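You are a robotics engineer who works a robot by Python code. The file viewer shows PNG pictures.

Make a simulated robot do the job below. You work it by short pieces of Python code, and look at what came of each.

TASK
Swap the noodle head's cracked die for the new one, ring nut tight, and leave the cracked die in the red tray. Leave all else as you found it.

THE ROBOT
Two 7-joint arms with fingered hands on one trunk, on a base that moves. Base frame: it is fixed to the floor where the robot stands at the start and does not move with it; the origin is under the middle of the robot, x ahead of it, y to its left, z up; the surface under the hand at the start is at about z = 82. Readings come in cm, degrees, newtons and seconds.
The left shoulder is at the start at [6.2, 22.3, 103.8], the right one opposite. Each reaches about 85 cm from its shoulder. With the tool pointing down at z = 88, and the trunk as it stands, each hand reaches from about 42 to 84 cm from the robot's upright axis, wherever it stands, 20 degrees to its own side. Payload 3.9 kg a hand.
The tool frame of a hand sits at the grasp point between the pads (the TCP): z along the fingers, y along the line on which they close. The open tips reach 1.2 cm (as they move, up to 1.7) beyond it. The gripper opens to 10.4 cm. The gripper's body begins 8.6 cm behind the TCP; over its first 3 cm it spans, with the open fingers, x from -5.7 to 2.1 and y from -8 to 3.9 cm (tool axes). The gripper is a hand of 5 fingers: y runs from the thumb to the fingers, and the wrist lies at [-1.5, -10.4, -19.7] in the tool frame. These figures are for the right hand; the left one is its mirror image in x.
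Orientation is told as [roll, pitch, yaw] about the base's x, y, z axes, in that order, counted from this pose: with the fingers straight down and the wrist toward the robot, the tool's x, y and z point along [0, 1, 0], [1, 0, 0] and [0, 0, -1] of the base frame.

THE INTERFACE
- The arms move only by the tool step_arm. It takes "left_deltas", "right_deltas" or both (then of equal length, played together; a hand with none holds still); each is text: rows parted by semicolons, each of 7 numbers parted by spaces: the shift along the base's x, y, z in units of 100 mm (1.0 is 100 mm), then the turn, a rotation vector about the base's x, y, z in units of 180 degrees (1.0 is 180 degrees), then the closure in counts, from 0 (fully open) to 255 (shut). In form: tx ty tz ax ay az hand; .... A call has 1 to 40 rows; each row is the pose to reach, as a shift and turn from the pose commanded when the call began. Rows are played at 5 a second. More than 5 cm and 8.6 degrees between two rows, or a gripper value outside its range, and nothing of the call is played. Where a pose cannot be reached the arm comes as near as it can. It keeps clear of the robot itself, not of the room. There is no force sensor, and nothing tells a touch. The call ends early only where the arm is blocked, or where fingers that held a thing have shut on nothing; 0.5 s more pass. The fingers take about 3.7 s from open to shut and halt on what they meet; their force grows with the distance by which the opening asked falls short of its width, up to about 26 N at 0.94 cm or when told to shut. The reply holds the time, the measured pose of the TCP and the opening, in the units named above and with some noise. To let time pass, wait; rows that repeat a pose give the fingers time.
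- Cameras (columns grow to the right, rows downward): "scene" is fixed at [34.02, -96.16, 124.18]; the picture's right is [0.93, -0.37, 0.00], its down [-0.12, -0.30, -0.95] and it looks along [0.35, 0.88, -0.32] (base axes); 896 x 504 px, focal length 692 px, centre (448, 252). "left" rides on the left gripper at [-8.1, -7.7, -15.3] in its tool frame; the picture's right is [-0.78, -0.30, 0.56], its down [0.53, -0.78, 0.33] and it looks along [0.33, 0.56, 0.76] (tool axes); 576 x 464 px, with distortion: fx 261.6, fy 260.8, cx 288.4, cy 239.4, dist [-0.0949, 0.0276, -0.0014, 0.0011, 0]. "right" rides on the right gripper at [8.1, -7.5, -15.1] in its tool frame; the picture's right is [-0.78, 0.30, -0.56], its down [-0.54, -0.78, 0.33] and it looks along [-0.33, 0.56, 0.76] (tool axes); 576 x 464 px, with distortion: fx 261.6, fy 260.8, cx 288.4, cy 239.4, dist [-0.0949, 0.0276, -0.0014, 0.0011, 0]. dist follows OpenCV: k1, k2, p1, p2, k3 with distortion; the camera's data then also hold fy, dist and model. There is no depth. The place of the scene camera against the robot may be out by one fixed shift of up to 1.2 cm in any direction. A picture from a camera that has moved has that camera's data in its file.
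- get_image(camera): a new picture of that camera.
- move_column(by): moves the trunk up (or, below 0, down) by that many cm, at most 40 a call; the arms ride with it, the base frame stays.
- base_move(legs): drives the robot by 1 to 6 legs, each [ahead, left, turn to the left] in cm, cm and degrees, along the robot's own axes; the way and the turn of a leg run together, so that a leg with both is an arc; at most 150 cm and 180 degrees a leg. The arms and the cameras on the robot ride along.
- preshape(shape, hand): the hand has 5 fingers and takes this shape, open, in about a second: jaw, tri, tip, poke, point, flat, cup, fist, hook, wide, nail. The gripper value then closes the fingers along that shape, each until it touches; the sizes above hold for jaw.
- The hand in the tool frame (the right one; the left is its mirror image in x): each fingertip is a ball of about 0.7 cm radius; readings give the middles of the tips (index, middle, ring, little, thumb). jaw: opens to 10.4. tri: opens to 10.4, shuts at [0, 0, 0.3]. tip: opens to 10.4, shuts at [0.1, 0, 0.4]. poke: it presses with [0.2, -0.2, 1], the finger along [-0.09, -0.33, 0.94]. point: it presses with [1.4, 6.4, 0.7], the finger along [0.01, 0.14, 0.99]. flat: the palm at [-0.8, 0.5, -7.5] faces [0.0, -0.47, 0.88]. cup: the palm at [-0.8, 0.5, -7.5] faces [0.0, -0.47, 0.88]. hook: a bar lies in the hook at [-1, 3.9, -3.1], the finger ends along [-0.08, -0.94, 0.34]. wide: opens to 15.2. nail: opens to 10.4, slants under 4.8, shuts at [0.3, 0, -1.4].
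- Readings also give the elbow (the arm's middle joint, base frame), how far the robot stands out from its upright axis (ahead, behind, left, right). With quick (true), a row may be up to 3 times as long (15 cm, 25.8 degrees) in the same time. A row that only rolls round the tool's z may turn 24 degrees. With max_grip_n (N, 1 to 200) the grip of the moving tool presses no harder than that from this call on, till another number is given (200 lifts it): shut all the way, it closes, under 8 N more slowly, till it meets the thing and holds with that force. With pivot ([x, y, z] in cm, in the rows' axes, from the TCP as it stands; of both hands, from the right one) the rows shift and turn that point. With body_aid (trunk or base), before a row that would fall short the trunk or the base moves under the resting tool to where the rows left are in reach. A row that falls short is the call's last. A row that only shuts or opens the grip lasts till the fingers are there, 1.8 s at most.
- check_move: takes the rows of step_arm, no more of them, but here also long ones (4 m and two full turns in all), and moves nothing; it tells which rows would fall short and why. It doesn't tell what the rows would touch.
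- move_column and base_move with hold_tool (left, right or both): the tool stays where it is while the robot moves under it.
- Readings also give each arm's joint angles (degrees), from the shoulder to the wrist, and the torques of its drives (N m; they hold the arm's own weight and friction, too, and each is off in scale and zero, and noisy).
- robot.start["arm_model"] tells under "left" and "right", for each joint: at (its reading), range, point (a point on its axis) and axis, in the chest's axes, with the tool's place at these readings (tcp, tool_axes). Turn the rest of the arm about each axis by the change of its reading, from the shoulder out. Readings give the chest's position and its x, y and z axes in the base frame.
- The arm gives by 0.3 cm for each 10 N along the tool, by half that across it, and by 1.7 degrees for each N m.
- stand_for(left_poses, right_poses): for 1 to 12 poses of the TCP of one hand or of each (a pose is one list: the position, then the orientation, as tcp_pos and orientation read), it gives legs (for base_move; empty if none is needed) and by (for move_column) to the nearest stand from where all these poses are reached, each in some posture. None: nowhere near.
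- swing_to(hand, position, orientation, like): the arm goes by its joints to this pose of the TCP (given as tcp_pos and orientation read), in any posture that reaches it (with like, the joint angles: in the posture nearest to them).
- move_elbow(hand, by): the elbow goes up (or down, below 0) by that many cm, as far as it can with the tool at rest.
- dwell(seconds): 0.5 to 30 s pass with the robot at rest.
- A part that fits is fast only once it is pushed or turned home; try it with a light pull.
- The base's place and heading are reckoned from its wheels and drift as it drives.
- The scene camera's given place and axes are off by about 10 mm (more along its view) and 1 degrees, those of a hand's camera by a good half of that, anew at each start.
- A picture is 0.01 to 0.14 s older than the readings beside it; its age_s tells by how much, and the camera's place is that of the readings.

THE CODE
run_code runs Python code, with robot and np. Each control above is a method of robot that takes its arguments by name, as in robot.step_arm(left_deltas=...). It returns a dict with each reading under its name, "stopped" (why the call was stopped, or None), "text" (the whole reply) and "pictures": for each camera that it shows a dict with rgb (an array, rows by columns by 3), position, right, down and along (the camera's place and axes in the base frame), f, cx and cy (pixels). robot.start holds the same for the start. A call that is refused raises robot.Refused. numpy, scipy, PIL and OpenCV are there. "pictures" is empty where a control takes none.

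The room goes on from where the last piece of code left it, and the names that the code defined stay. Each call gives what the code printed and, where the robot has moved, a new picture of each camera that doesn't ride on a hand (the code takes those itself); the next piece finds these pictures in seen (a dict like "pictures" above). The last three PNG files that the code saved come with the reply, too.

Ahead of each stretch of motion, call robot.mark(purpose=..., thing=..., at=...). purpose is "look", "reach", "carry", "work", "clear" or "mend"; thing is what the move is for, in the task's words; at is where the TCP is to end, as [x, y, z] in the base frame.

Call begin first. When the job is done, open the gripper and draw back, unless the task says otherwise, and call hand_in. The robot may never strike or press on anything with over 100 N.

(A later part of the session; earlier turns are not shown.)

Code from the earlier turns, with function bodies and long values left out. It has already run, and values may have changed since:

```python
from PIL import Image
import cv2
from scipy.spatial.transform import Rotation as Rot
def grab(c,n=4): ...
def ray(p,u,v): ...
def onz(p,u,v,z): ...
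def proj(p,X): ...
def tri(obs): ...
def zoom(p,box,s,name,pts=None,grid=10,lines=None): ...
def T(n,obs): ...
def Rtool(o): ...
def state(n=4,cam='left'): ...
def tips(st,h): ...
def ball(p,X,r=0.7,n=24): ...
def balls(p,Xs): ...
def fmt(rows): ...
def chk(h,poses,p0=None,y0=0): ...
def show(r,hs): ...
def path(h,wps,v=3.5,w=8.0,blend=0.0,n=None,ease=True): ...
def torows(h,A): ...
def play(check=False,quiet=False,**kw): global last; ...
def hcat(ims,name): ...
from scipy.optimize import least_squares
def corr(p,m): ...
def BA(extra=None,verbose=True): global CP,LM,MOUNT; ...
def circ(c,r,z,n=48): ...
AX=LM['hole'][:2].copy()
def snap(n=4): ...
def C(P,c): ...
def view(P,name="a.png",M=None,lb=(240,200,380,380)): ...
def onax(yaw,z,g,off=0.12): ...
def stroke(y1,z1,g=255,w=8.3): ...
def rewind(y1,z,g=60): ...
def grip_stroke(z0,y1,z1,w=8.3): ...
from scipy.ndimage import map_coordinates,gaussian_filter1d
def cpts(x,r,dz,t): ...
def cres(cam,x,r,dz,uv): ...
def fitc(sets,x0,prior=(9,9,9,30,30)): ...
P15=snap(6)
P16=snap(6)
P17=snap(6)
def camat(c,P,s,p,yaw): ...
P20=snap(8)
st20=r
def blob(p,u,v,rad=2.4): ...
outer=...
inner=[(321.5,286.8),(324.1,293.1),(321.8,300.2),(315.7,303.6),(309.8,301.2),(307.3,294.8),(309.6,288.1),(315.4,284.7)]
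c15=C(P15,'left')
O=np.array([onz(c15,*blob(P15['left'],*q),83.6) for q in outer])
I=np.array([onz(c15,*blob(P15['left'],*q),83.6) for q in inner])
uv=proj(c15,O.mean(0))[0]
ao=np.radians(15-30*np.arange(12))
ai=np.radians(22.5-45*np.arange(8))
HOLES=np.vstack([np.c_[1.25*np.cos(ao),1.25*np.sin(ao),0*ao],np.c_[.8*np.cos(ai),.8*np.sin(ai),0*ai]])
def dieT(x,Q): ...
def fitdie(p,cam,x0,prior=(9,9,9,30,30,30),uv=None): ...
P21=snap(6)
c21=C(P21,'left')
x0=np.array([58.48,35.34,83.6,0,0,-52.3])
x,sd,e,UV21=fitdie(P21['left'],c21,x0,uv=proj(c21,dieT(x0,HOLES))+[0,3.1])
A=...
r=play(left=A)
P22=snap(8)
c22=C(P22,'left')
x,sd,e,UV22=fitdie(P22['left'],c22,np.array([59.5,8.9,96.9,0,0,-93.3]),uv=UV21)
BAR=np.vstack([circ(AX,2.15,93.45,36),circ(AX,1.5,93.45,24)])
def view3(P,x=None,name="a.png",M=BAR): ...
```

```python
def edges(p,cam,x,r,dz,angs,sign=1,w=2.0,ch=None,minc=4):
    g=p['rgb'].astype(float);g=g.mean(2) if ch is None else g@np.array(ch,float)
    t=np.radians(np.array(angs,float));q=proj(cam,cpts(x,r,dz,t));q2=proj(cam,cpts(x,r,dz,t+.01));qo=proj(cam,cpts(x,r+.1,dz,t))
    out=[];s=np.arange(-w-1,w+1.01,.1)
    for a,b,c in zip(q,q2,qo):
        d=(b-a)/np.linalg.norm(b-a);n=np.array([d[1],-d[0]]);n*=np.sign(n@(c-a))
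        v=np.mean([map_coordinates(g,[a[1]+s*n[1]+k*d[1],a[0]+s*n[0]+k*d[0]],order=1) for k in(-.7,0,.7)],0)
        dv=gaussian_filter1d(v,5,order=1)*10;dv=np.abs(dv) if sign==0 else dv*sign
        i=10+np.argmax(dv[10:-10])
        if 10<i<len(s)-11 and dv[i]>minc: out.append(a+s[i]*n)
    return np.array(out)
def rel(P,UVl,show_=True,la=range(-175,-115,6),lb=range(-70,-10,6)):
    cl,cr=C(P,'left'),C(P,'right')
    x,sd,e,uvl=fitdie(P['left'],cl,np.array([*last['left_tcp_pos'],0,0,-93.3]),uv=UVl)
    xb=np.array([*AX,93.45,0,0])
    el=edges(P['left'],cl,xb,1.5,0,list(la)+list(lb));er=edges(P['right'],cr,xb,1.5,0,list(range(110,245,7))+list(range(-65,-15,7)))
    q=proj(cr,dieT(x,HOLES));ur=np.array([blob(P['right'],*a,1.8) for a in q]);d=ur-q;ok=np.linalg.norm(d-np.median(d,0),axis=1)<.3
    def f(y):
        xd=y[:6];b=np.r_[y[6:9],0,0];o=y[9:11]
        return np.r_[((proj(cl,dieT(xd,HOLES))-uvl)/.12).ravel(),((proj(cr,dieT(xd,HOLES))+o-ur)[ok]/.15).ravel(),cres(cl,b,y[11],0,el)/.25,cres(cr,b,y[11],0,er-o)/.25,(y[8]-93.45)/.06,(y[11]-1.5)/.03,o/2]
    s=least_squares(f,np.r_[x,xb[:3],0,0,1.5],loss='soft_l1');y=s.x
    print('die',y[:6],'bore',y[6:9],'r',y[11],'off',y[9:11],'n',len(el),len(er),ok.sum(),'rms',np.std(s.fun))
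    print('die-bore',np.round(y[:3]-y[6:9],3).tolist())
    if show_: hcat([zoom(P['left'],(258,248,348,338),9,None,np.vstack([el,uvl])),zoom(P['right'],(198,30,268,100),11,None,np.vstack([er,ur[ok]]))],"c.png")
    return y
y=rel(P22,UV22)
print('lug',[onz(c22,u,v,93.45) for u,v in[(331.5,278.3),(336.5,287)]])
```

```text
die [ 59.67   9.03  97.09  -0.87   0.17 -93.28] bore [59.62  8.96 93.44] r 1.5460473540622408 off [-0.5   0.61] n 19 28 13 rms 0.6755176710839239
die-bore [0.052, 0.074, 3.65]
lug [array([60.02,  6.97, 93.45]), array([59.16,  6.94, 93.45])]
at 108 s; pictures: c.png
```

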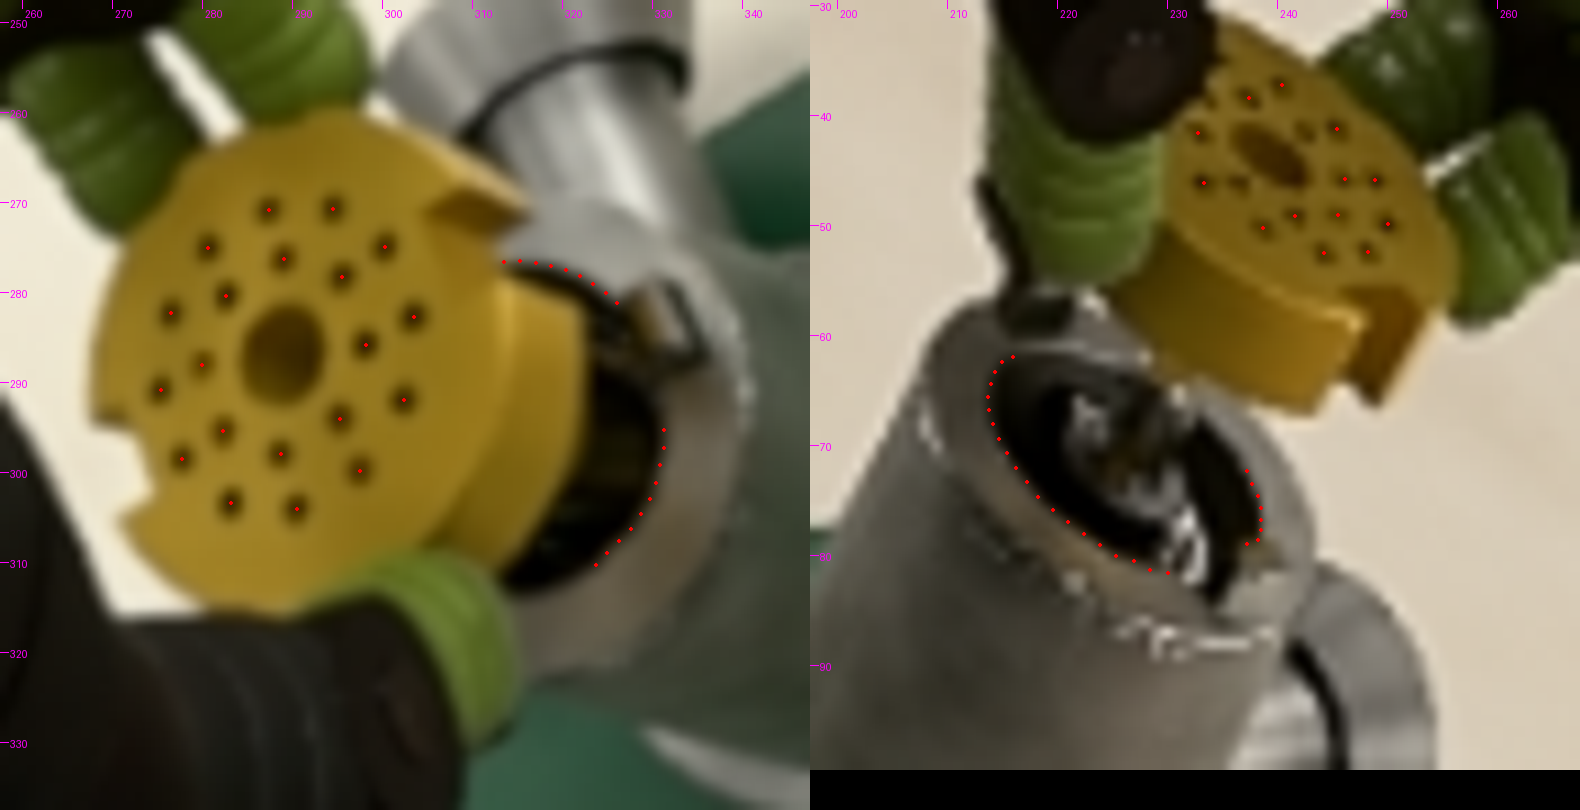

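```python
r=play(left=[[59.67,8.89,96.5,-3.3,255],[59.65,8.86,96.1,-3.3,255],[59.65,8.86,95.85,-3.3,255]])
P23=snap(8);st23=r
y=rel(P23,UV22);view3(P23,None,"b.png",None)
```

```text
t 109.0 stopped: None
left pos [59.41, 8.82, 95.94] ori [0.1, 0.1, -3.4] gap 3.48 | cmd [59.65  8.86 95.85] -3.3 255
  tips [[-0.83, 2.28, 0.4], [0.95, 2.4, 0.36], [2.55, -0.37, -6.65], [3.72, -0.59, -7.1], [0.08, -2.7, 0.25]]
  q [129.5, 28.7, -108.2, 94.6, 81.4, -66.9, 65.6] tau [15.33, -0.16, 6.83, -2.44, -0.76, 0.44, 0.12] elbow [32.82, 36.37, 117.78] chest [2.53, -0.18, 104.46]
die [ 59.14   8.86  95.92  -0.87   0.39 -94.66] bore [59.53  9.02 93.44] r 1.5888707248669571 off [0.75 0.91] n 5 19 12 rms 1.8419667343849468
die-bore [-0.399, -0.156, 2.482]
at 109 s; pictures: scene, c.png, b.png
```

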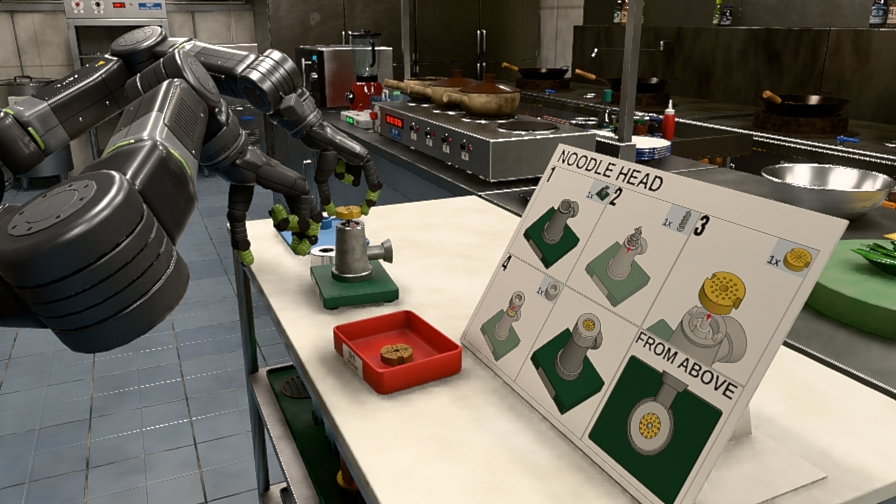

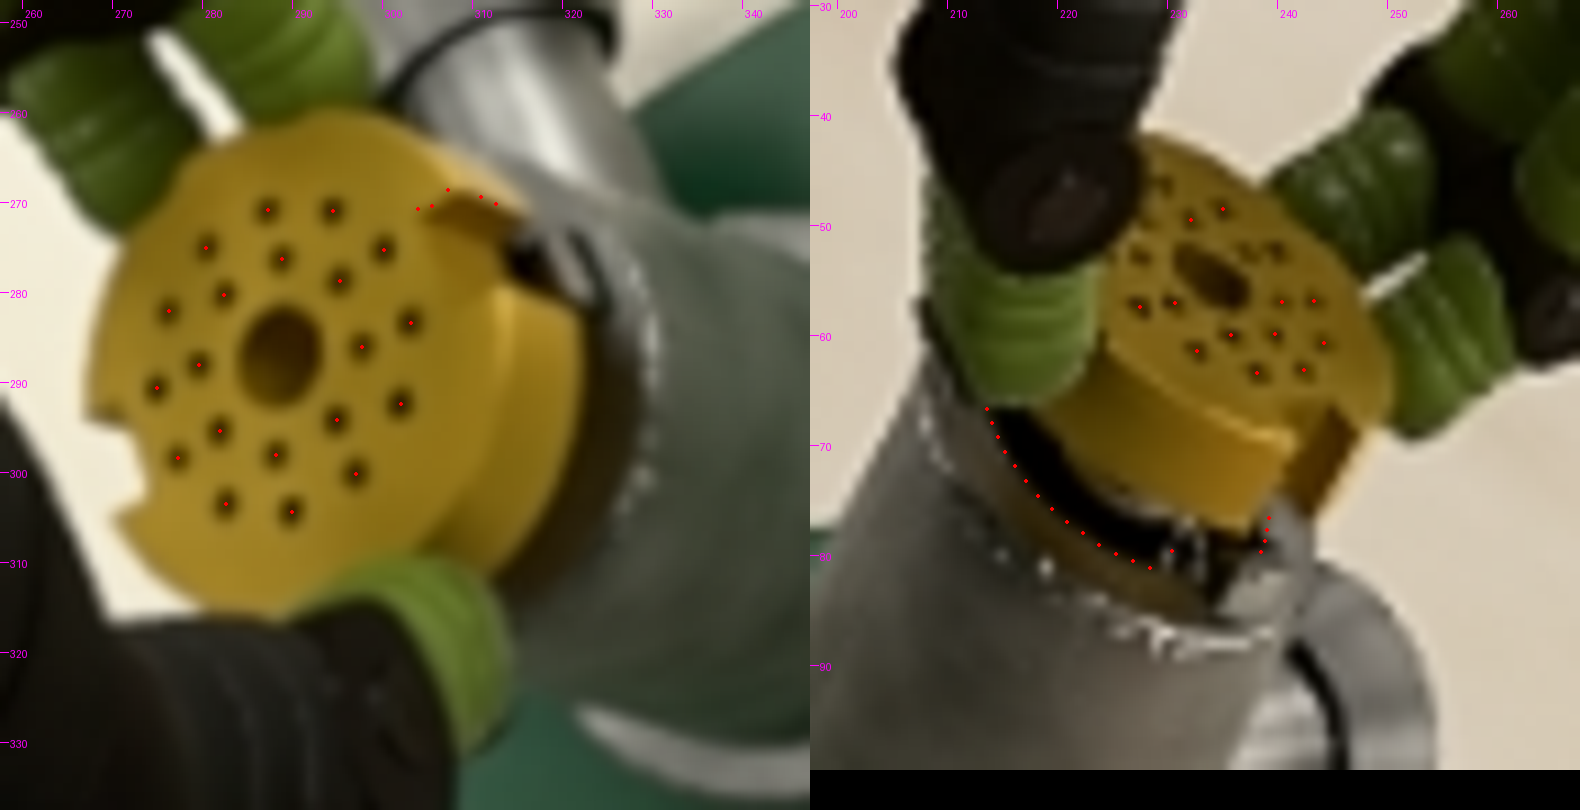

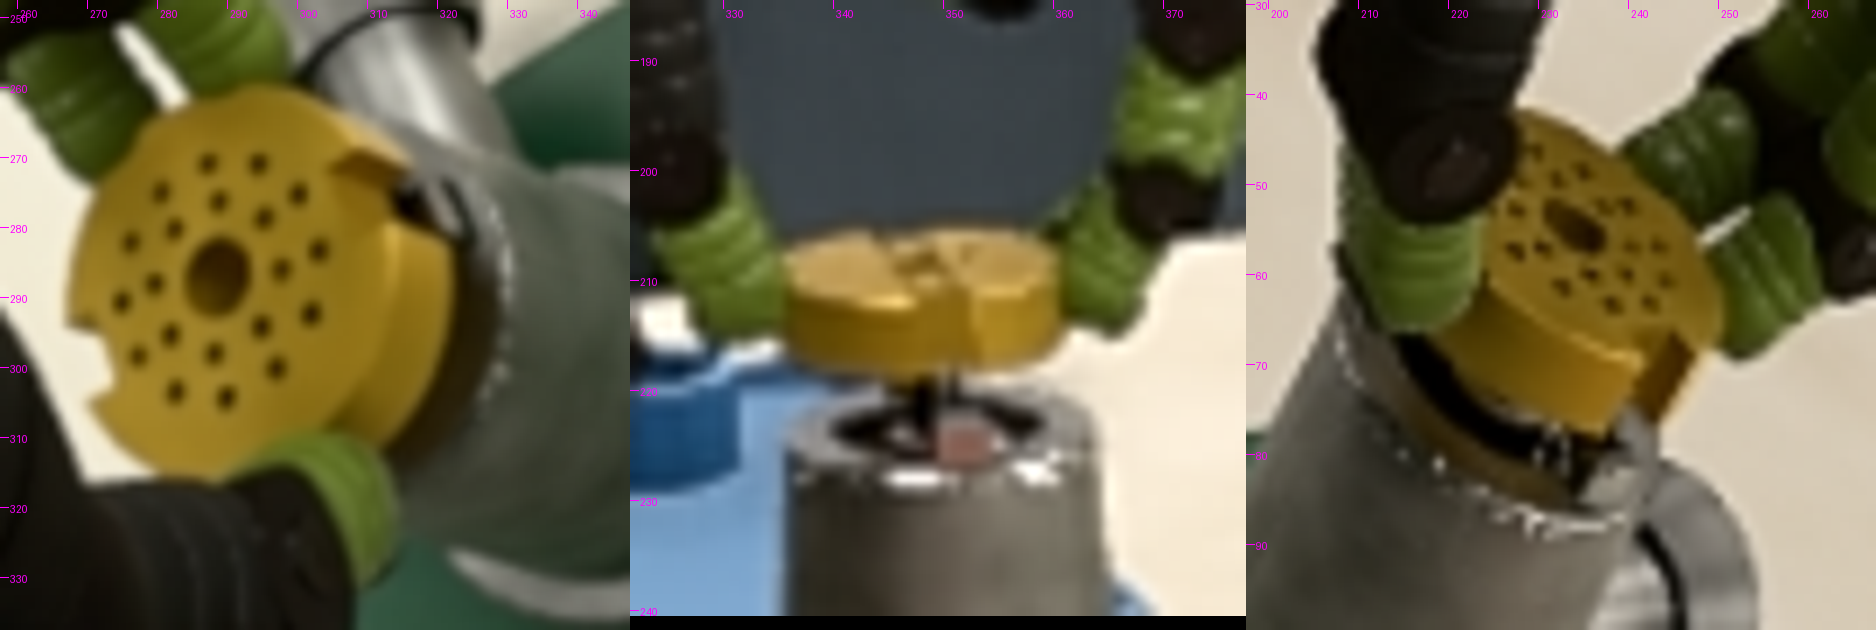

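```python
def shift(pa,pb,box):
    a=pa['rgb'].astype(np.float32).mean(2);b=pb['rgb'].astype(np.float32).mean(2)
    yy,xx=np.mgrid[box[1]:box[3],box[0]:box[2]];A=cv2.GaussianBlur(a,(0,0),1)[yy,xx];B=cv2.GaussianBlur(b,(0,0),1)
    s=least_squares(lambda d:(map_coordinates(B.astype(float),[yy+d[1],xx+d[0]],order=1)*d[2]+d[3]-A).ravel(),[0.01,0.01,1,0],loss='soft_l1',f_scale=5)
    return s.x[:2]
y22=rel(P22,UV22,False) if False else None
YB=[.5,.5,-1]
cs=C(P23,'scene')
def scene_die(P,x):
    # silhouette points of the yellow die: far top arc and near bottom arc
    e1=edges(P['scene'],cs,x,2.1,0,list(range(-5,65,6))+list(range(110,165,6)),-1,2,YB)
    e2=edges(P['scene'],cs,x,2.1,-1.2,list(range(175,250,6))+list(range(285,345,6)),-1,2,YB)
    return e1,e2
def side(P,v0,v1):
    g=P['scene']['rgb'].astype(float);g=(g[...,0]-g[...,1])[v0:v1,328:370].mean(0);return np.round(g).astype(int)
print(side(P22,202,207));print(side(P23,209,214));print(side(P17,218,222))
o22=np.array([-.5,.61])
for P in(P22,P23):
    d=shift(P22['right'],P['right'],(175,92,262,150));print('shift',d, 'pred',proj(C(P,'right'),[*AX,88])-proj(C(P22,'right'),[*AX,88]))
    x,sd,e,uvl=fitdie(P['left'],C(P,'left'),np.array([59.5,8.9,96,0,0,-93.3]),uv=UV22);print('left',x)
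    cr=C(P22,'right');q=proj(cr,dieT(x,HOLES))+o22+d;ur=np.array([blob(P['right'],*a,1.8) for a in q]);dd=np.median(ur-q,0);print('right resid',dd)
    uc=proj(cr,x[:3])[0]+dd
    us=blob(P['scene'],*proj(cs,x[:3])[0],2.5);print('scene hole',us,proj(cs,x[:3]))
    print([onz(cr,*uc,x[2]+k) for k in(-.1,0,.1)],tri([(cr,*uc),(cs,*us)]))
x23=x
hcat([zoom(P['scene'],(330,195,370,235),15,None,proj(cs,np.vstack([dieT(xx,circ([0,0],2.1,-1.2,24)),dieT(xx,circ([0,0],2.1,0,24)),xx[:3]]))) for P,xx in((P16,np.array([*AX,94.65,0,0,0])),(P22,np.array([59.67,9.03,97.09,0,0,0])),(P23,x23))],"a.png")
zoom(P23['left'],(280,250,345,325),14,"b.png",proj(C(P23,'left'),circ([59.6,8.95],2.15,93.45,48)))
```

```text
[-12 -13 -14 -14 -14 -14 -14 -12  -5   8  19  25  28  29  31  33  35  36  36  36  35  34  34  34  35  35  36  37  38  38  37  36  32  23   9  -4 -10
 -11 -11 -10  -8  -6]
[-10 -12 -13 -13 -13 -14 -12  -4  10  22  28  31  32  33  34  36  36  36  35  35  34  33  34  34  35  36  37  37  37  36  35  31  20   6  -6 -12 -12
 -13 -12  -9  -1   6]
[-13 -12 -13 -14 -15 -15 -16 -14 -11  -4   6  16  23  25  26  27  28  28  29  30  29  28  27  27  26  27  29  33  35  36  35  34  30  24  12  -1  -8
 -11 -12 -12 -13 -10]
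shift [0. 0.] pred [[0. 0.]]
left [ 59.68   9.03  97.09  -0.88   0.26 -93.24]
right resid [ 0.01 -0.04]
scene hole (np.float64(348.82222123983865), np.float64(200.95773546600364)) [[348.92 201.01]]
[array([59.84,  9.14, 96.99]), array([59.68,  9.04, 97.09]), array([59.52,  8.94, 97.19])] (array([59.66,  9.02, 97.1 ]), [np.float64(0.0010947085464583324), np.float64(0.0010947085464794064)])
shift [0.02 0.  ] pred [[-0.04 -0.1 ]]
left [ 59.15   8.87  95.89  -0.66   0.2  -94.64]
right resid [1.28 0.06]
scene hole (np.float64(347.9745900494738), np.float64(208.39779707700467)) [[346.27 208.89]]
[array([59.48,  8.94, 95.79]), array([59.33,  8.85, 95.89]), array([59.18,  8.75, 95.99])] (array([59.41,  8.88, 95.9 ]), [np.float64(0.05037286239984218), np.float64(0.05037286239986457)])
at 109 s; pictures: a.png, b.png
```

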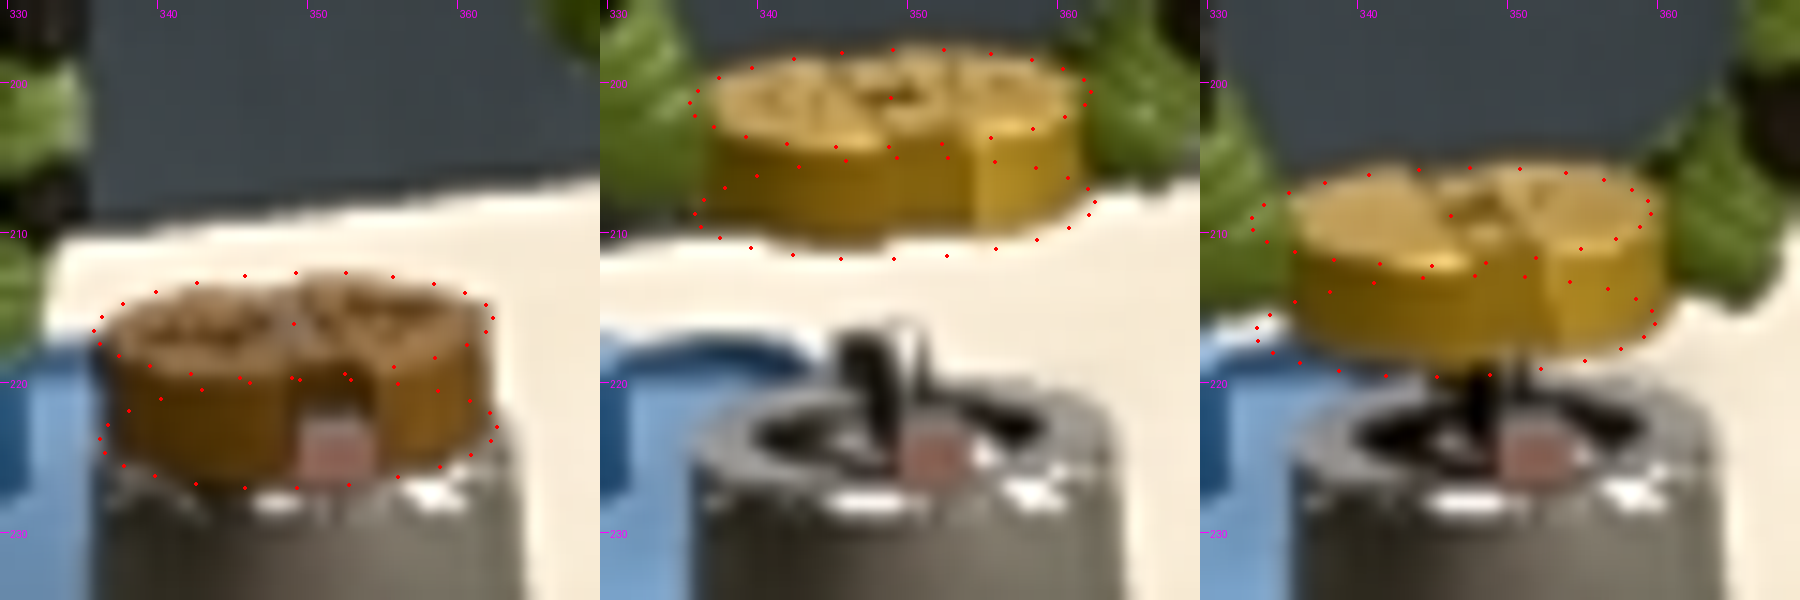

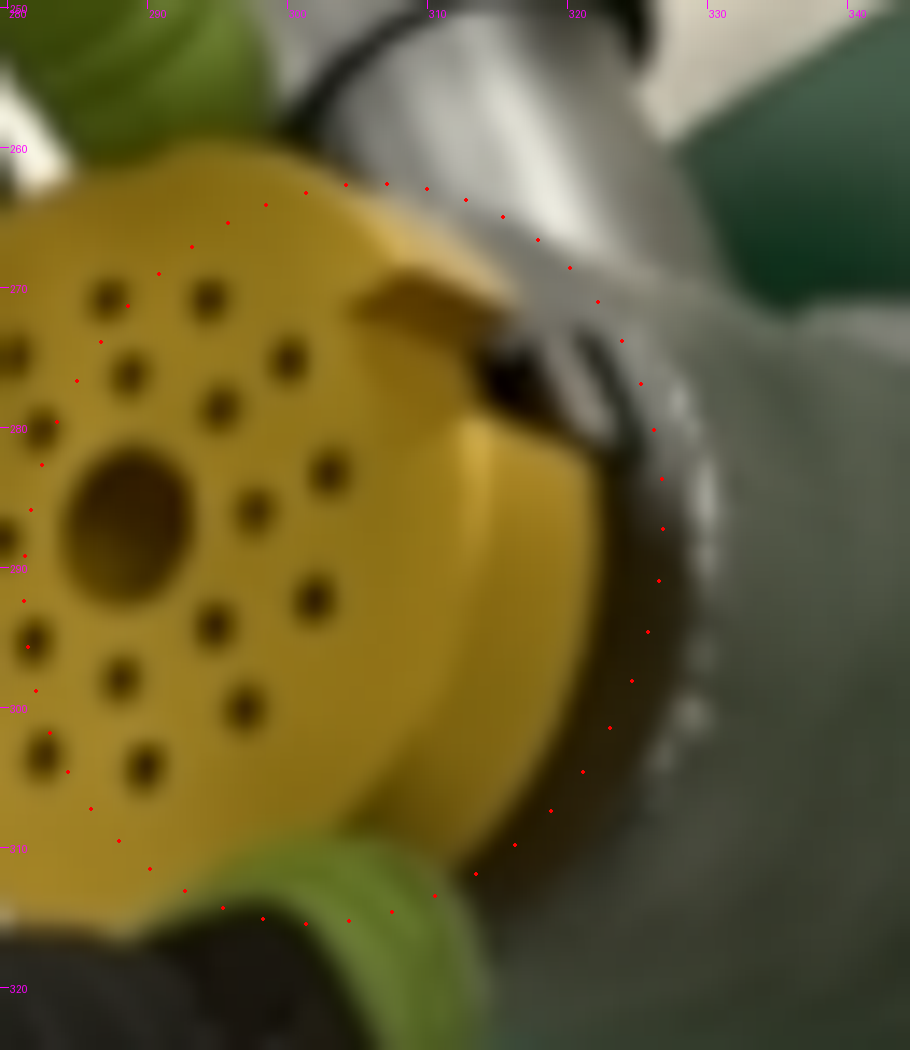

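```python
def locate(P,guess):
    x,sd,e,uvl=fitdie(P['left'],C(P,'left'),np.array([*guess,0,0,-93.3]),uv=UV22);print('left',x,'in-hand px',(uvl-UV22).mean(0),'rms',e)
    d=shift(P22['right'],P['right'],(175,92,262,150));cr=C(P22,'right');g=P['right']['rgb'].astype(float)[...,:2].mean(2)
    g=cv2.GaussianBlur(g,(0,0),.7)-cv2.GaussianBlur(g,(0,0),2)
    xx=np.r_[guess,x[3:]];q=proj(cr,dieT(xx,HOLES))+o22+d
    best=min((np.median(map_coordinates(g,[q[:,1]+b,q[:,0]+a],order=1)),a,b) for a in np.arange(-3,3,.25) for b in np.arange(-4,4,.25))
    ur=np.array([blob(P['right'],*a,1.8) for a in q+best[1:]]);dd=np.nanmedian(ur-q,0);uc=proj(cr,xx[:3])[0]+dd
    X=onz(cr,*uc,x[2])
    v=int(round(proj(cs,X)[0,1]))+1;s=P['scene']['rgb'].astype(float);s=(s[...,0]-s[...,1])[v:v+5,328:368].mean(0)-12
    i=np.where(s>0)[0];a,b=i[0],i[-1];us=328+((a-s[a]/(s[a]-s[a-1]))+(b+s[b]/(s[b]-s[b+1])))/2-.6
    vs=blob(P['scene'],us,proj(cs,X)[0,1],2.5)[1]
    print('right@z',X,'scene',us,vs,'tri',tri([(cr,*uc),(cs,us,vs)]),'shift',d)
locate(P22,[59.67,9.03,97.1]);locate(P23,[59.4,8.9,95.9])
r=play(left=[[59.83,8.92,95.8,-2.4,255]])
P24=snap(8);st24=r
locate(P24,[59.6,8.95,95.85]);view3(P24,None,"b.png",None)
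```

```text
left [ 59.68   9.03  97.09  -0.88   0.26 -93.24] in-hand px [-0.  0.] rms 0.0709844465487848
right@z [59.68  9.04 97.09] scene 348.9644922164566 200.9573340387459 tri (array([59.68,  9.04, 97.09]), [np.float64(0.0035054275959588645), np.float64(0.0035054275959532023)]) shift [0. 0.]
left [ 59.15   8.87  95.89  -0.66   0.2  -94.64] in-hand px [-0.32  0.14] rms 0.07461174882825918
right@z [59.33  8.84 95.89] scene 347.88728354978355 208.4140142451715 tri (array([59.39,  8.87, 95.9 ]), [np.float64(0.045247866216341116), np.float64(0.04524786621632202)]) shift [0.02 0.  ]
t 109.7 stopped: None
left pos [59.68, 8.83, 96.07] ori [0.1, 0.2, -2.5] gap 3.48 | cmd [59.83  8.92 95.8 ] -2.4 255
  tips [[-0.83, 2.28, 0.4], [0.95, 2.4, 0.36], [2.55, -0.37, -6.65], [3.72, -0.59, -7.1], [0.08, -2.7, 0.25]]
  q [129.4, 28.3, -108.4, 93.9, 81.4, -67.2, 66.3] tau [14.87, -1.17, 6.88, -2.61, -0.78, 0.4, 0.1] elbow [32.66, 36.23, 117.76] chest [2.54, -0.19, 104.46]
left [ 59.47   8.9   95.86  -0.65   0.2  -93.7 ] in-hand px [-0.33  0.15] rms 0.07076516268240732
right@z [59.54  8.83 95.86] scene 349.1999559859155 209.21653761012846 tri (array([59.63,  8.89, 95.79]), [np.float64(0.0052788582619580846), np.float64(0.005278858261936875)]) shift [ 0.01 -0.01]
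at 110 s; pictures: scene, b.png
```

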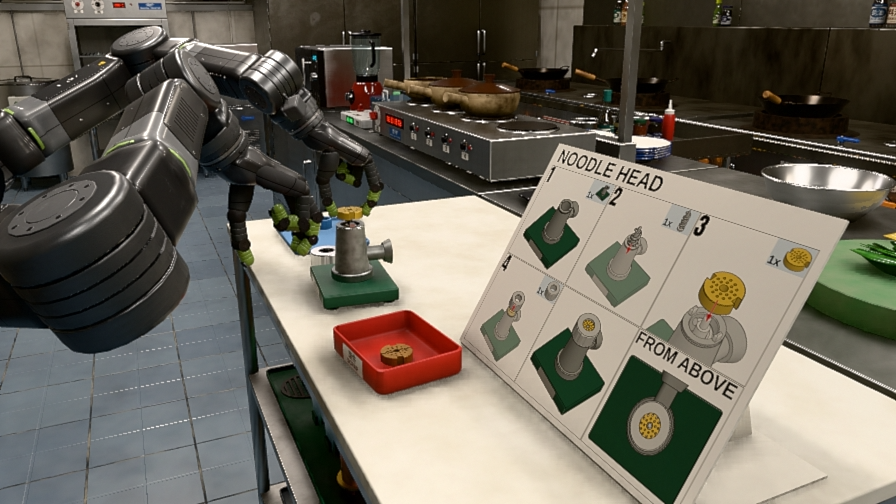

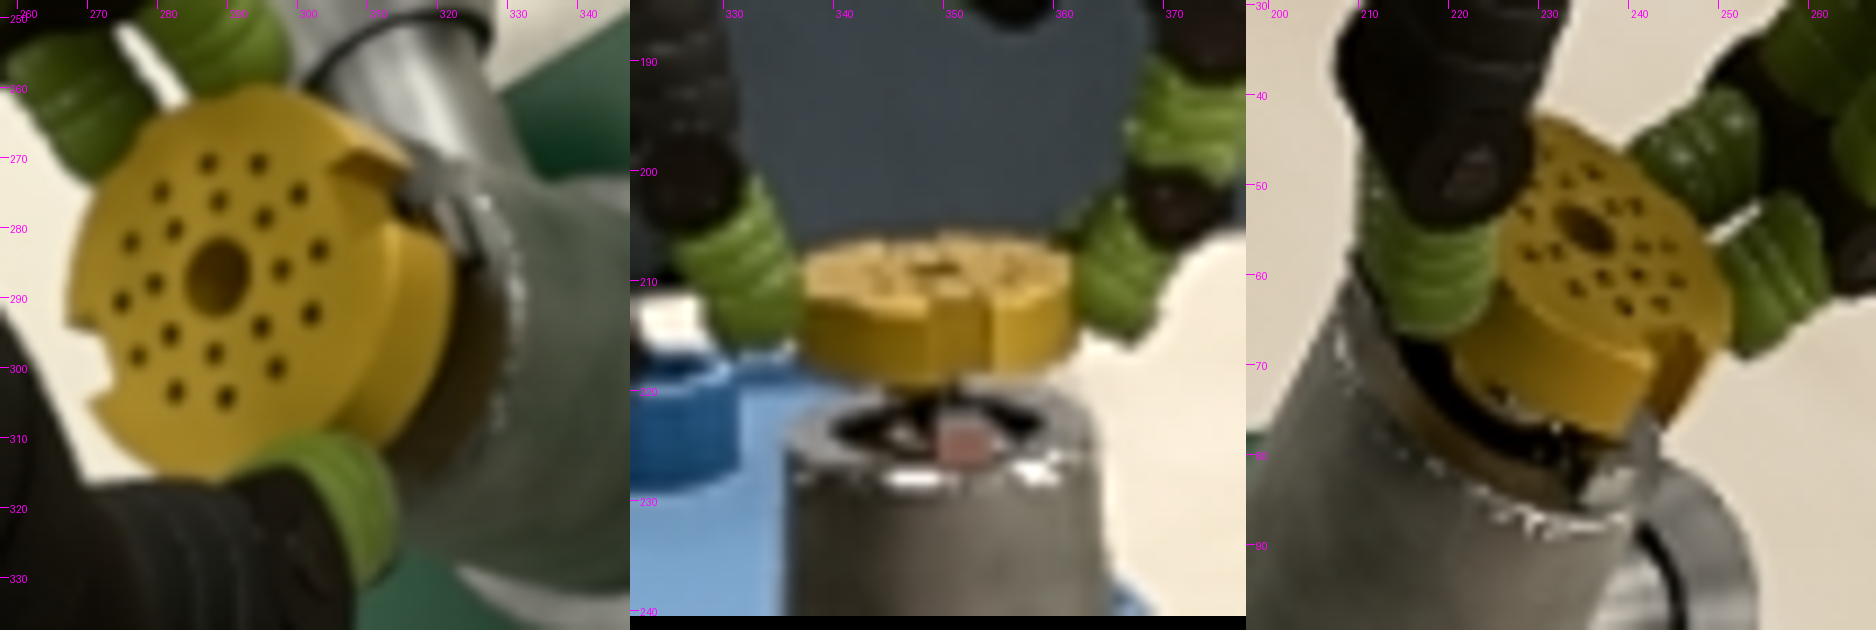

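```python
r=play(left=[[59.83,8.99,95.65,-2.1,255],[59.83,8.99,95.45,-2.1,255],[59.83,8.99,95.25,-2.1,255]])
P25=snap(8);st25=r
locate(P25,[59.6,8.95,95.3]);view3(P25,None,"b.png",None)
```

```text
t 110.5 stopped: None
left pos [59.65, 8.93, 95.37] ori [0.1, 0.4, -1.8] gap 3.45 | cmd [59.83  8.99 95.25] -2.1 255
  tips [[-0.83, 2.28, 0.4], [0.95, 2.4, 0.36], [2.55, -0.37, -6.65], [3.72, -0.59, -7.1], [-0.18, -2.74, 0.32]]
  q [129.0, 28.3, -108.6, 94.2, 80.7, -67.2, 67.2] tau [15.5, 0.16, 6.78, -2.4, -0.77, 0.39, 0.09] elbow [32.76, 36.35, 117.56] chest [2.54, -0.19, 104.46]
left [ 59.45   9.    95.28  -0.76  -0.28 -92.25] in-hand px [0.23 0.17] rms 0.07616435322472881
right@z [59.55  8.92 95.28] scene 349.2359213250517 212.4038118548657 tri (array([59.63,  8.97, 95.24]), [np.float64(0.005738354330844635), np.float64(0.0057383543308599065)]) shift [-0.01 -0.01]
at 111 s; pictures: scene, b.png
```

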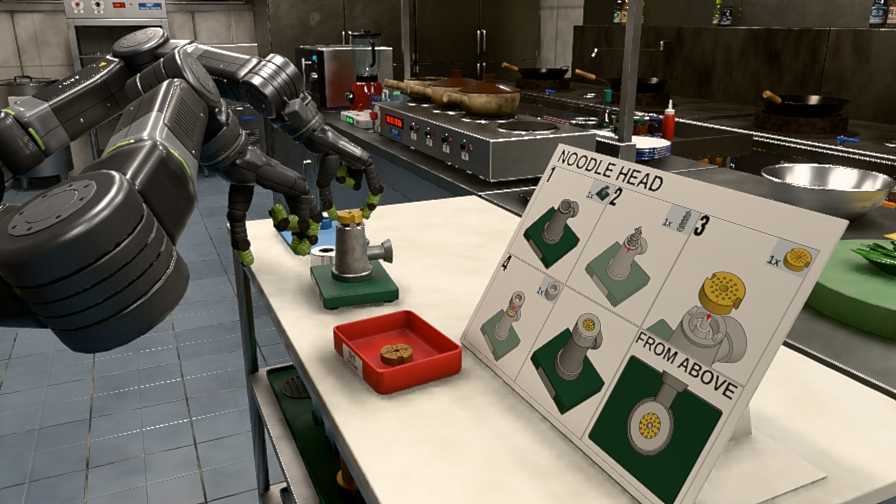

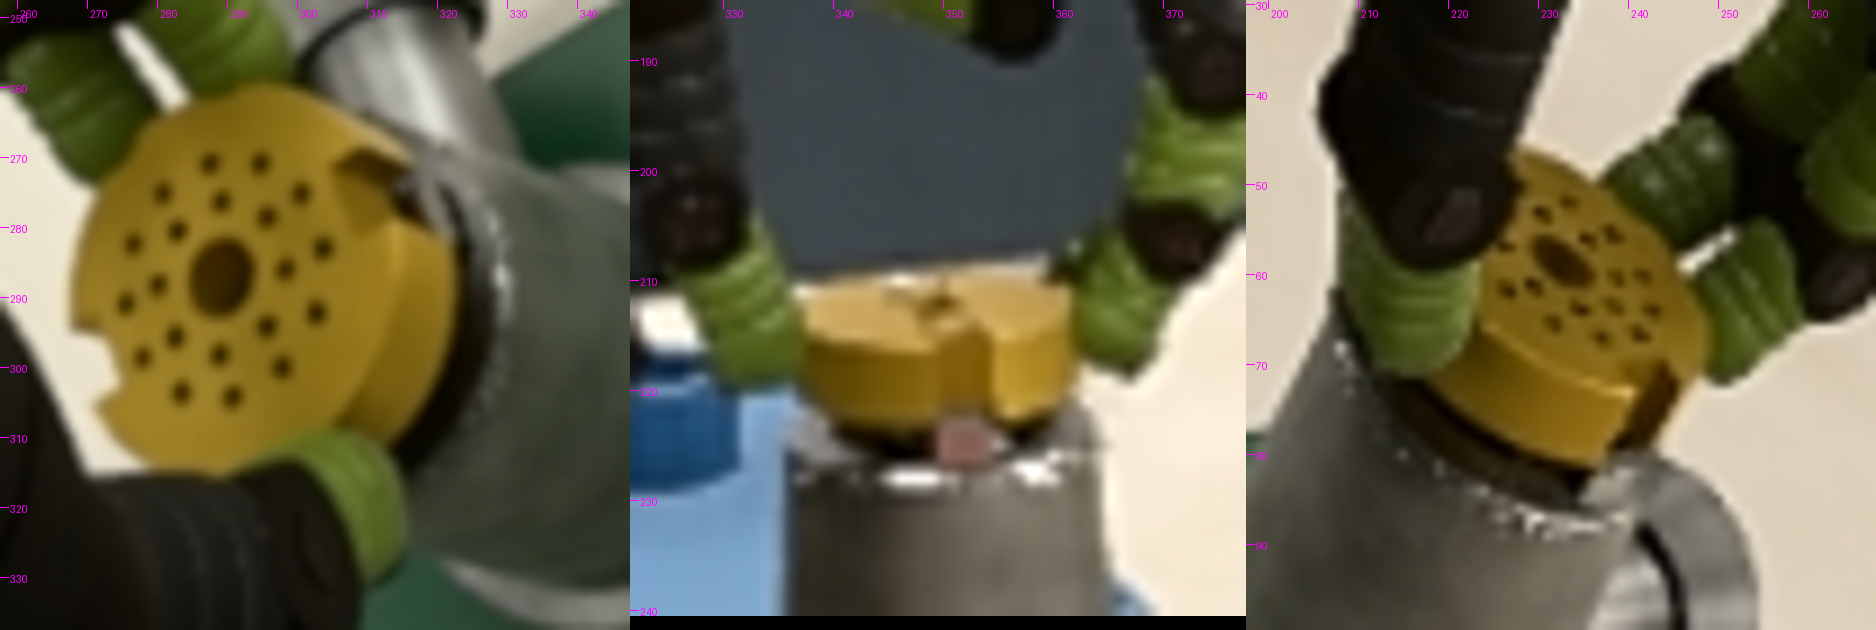

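```python
robot.mark(purpose="work",thing="new die",at=[59.65,8.95,94.7])
r=play(left=[[59.82,8.99,95.0,-2.4,255],[59.82,8.99,94.7,-2.4,255],[59.82,8.99,94.45,-2.4,255]])
P26=snap(8);st26=r
locate(P26,[59.6,8.95,94.7]);view3(P26,None,"b.png",None)
hcat([zoom(P['scene'],(330,200,370,240),15,None) for P in(P16,P26)],"a.png")
```

```text
t 111.3 stopped: None
left pos [59.71, 8.94, 94.78] ori [0.0, -0.3, -2.4] gap 3.46 | cmd [59.82  8.99 94.45] -2.4 255
  tips [[-0.83, 2.28, 0.4], [0.88, 2.34, 0.38], [2.55, -0.37, -6.65], [3.72, -0.59, -7.1], [-0.18, -2.74, 0.32]]
  q [128.3, 28.8, -108.8, 95.2, 79.3, -66.2, 67.8] tau [13.33, -0.6, 5.32, -2.07, -0.5, 0.28, 0.12] elbow [32.53, 36.66, 117.09] chest [2.49, -0.19, 104.47]
left [ 59.45   8.89  94.71   0.29  -0.08 -92.68] in-hand px [-0.01  0.  ] rms 0.07437118841624837
right@z [59.54  8.93 94.71] scene 349.2059701492537 216.75544131308365 tri (array([59.63,  9.  , 94.57]), [np.float64(0.05919086782067849), np.float64(0.059190867820712575)]) shift [-0.03  0.06]
at 111 s; pictures: scene, b.png, a.png
```

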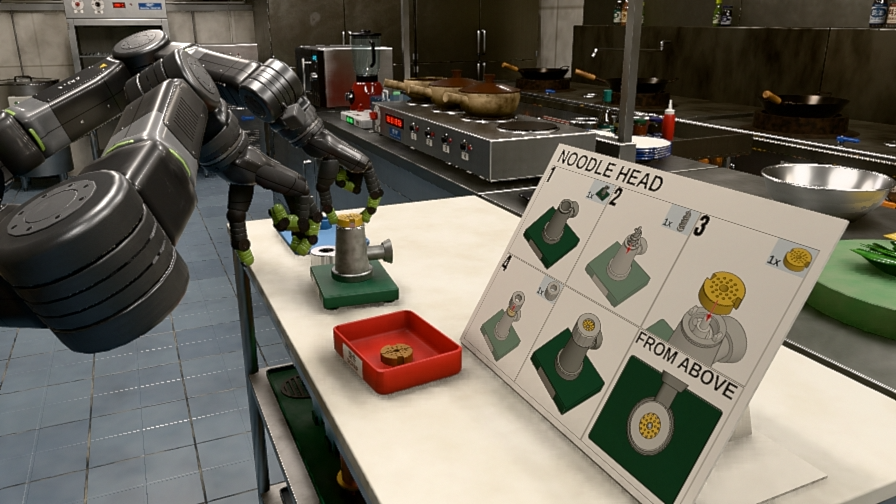

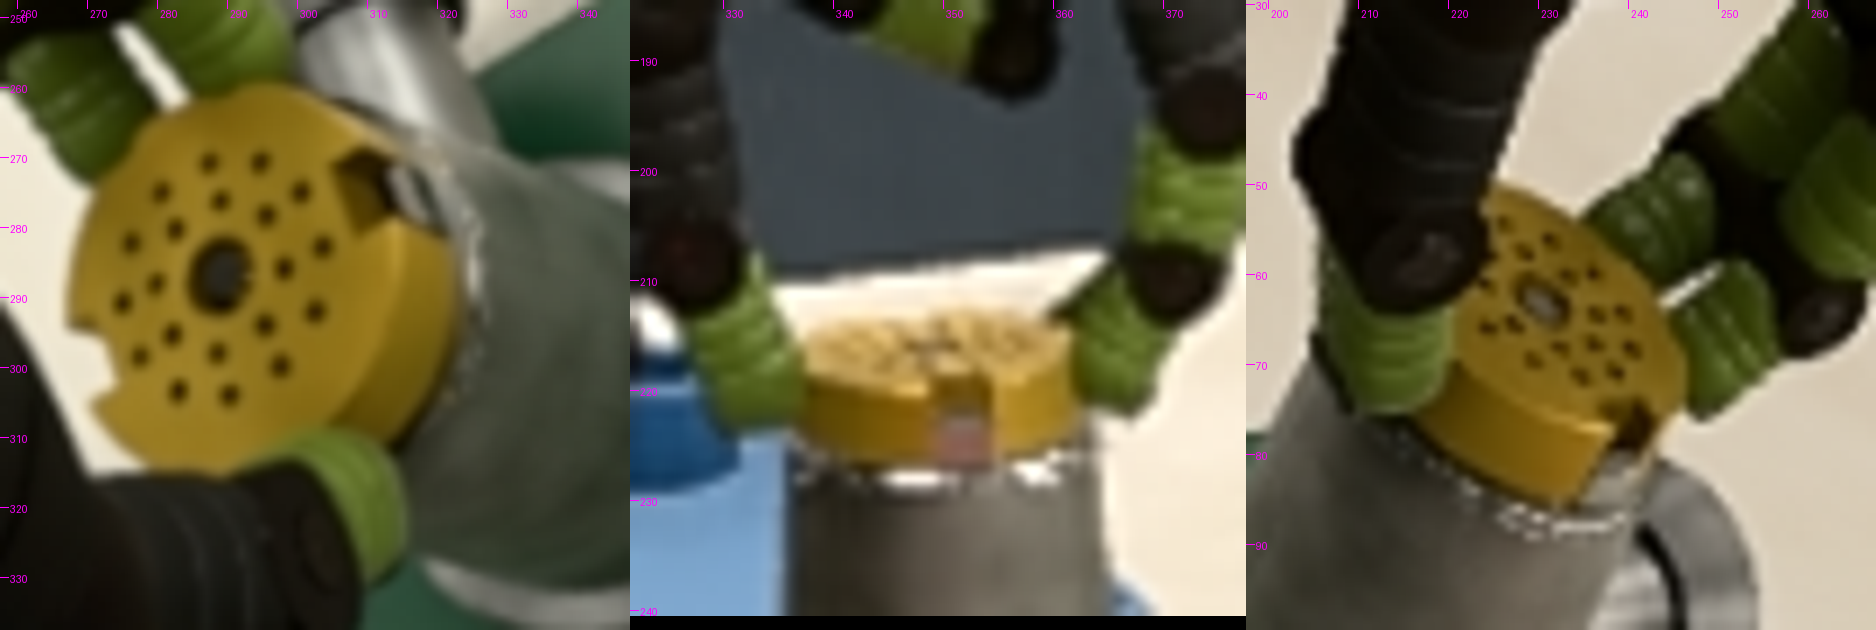

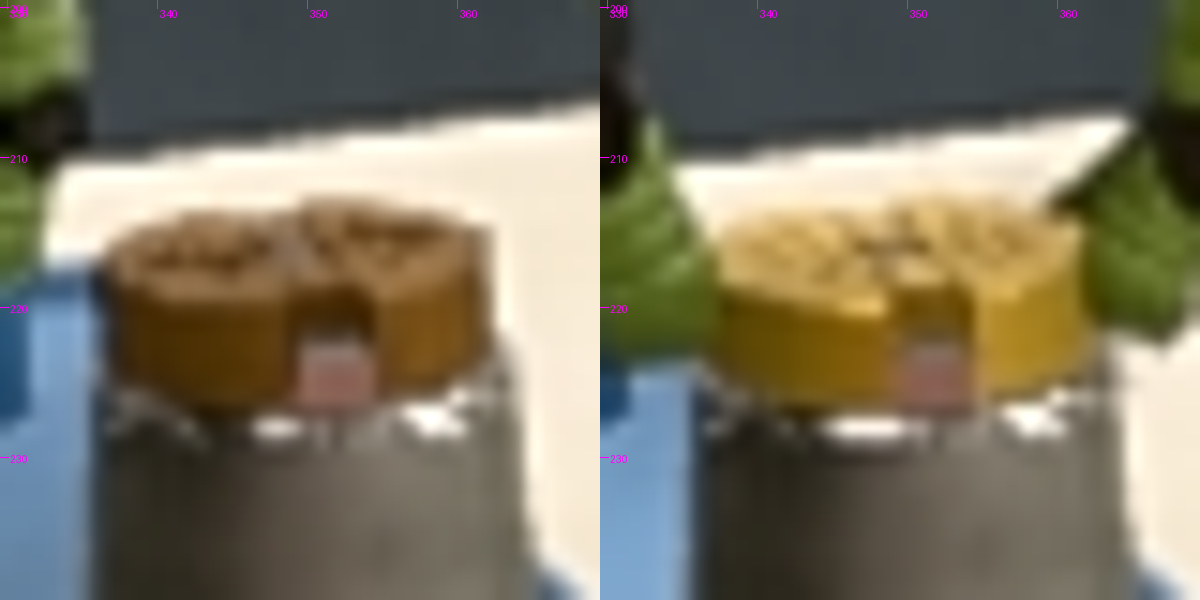

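```python
for P in(P15,P16,P20):
    c=C(P,'left');x0=np.r_[onz(c,484,326,84.63),0,0]
    e=edges(P['left'],c,x0,1.5,0,range(0,360,10),1,3)
    print(len(e),fitc([(c,1.5,0,e)],x0,(9,9,9,.1,.1)),fitc([(c,1.5,0,e)],x0,(9,9,.001,.1,.1))[0])
NP=fitc([(c,1.5,0,e)],x0,(9,9,.001,.1,.1))[0][:2]
robot.mark(purpose="clear",thing="new die",at=[59.7,9,98])
r=play(left=[[59.82,8.99,94.45,-2.4,105]],quiet=True)
robot.mark(purpose="reach",thing="ring nut",at=[*NP,83.75])
A=path('left',[[59.75,9,99.3,0,95],[NP[0]+.1,NP[1],97,12,60],[NP[0]+.1,NP[1],87,15,60]],v=2.6,blend=1.3)
print(A)
r=play(left=A)
P27=snap(6);st27=r
Image.fromarray(np.hstack([P27["left"]["rgb"],P27["right"]["rgb"]])).resize((1728,696),Image.LANCZOS).save("b.png")
c=C(P27,'left');x0=np.r_[NP,84.63,0,0]
e=edges(P27['left'],c,x0,1.5,0,range(0,360,10),1,3.5)
print(len(e),fitc([(c,1.5,0,e)],x0,(9,9,9,.1,.1)),fitc([(c,1.5,0,e)],x0,(9,9,.001,.1,.1))[0])
zoom(P27['left'],(250,230,360,350),8,"a.png",e)
```

```text
36 (array([58.45, 23.66, 84.18,  0.  ,  0.  ]), array([0.01, 0.01, 0.05, 0.1 , 0.1 ]), np.float64(0.21480292850172186)) [58.43 23.68 84.63  0.    0.01]
36 (array([58.44, 23.67, 84.19,  0.  ,  0.  ]), array([0.01, 0.01, 0.05, 0.1 , 0.1 ]), np.float64(0.2189772593704888)) [58.42 23.69 84.63  0.    0.01]
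36 (array([58.46, 23.67, 84.17,  0.  ,  0.  ]), array([0.01, 0.01, 0.05, 0.1 , 0.1 ]), np.float64(0.2444409213724634)) [58.44 23.69 84.63  0.    0.01]
[[ 59.81   8.99  95.41  -1.92 103.02]
 [ 59.78   9.01  97.31  -0.97  99.05]
 [ 59.69   9.73  98.88   0.44  93.9 ]
 [ 59.52  11.79  98.86   2.28  88.36]
 [ 59.32  14.15  98.49   4.21  82.72]
 [ 59.13  16.52  98.12   6.14  77.09]
 [ 58.93  18.88  97.75   8.07  71.46]
 [ 58.74  21.24  97.38  10.    65.84]
 [ 58.58  23.16  96.63  11.7   61.27]
 [ 58.54  23.69  94.68  12.69  60.01]
 [ 58.54  23.69  92.28  13.42  60.  ]
 [ 58.54  23.69  89.88  14.14  60.  ]
 [ 58.54  23.69  87.96  14.71  60.  ]
 [ 58.54  23.69  87.    15.    60.  ]]
t 117.0 stopped: None
left pos [58.18, 23.52, 87.29] ori [-0.1, 0.1, 14.8] gap 7.79 | cmd [58.54 23.69 87.  ] 15.000000000000002 60
  tips [[-0.84, 4.58, 0.44], [0.92, 4.6, 0.38], [2.56, -0.66, -5.53], [3.59, -0.75, -6.19], [-0.05, -4.79, 0.33]]
  q [126.2, 46.3, -118.3, 105.3, 67.3, -66.2, 80.0] tau [13.29, -2.79, 6.87, -1.67, -0.69, 0.21, 0.07] elbow [28.06, 44.91, 113.35] chest [2.48, -0.12, 104.48]
36 (array([58.57, 23.96, 84.22,  0.02,  0.  ]), array([0.03, 0.05, 0.08, 0.1 , 0.1 ]), np.float64(0.3758462984778379)) [58.45 23.74 84.63 -0.03  0.03]
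at 117 s; pictures: scene, b.png, a.png
```

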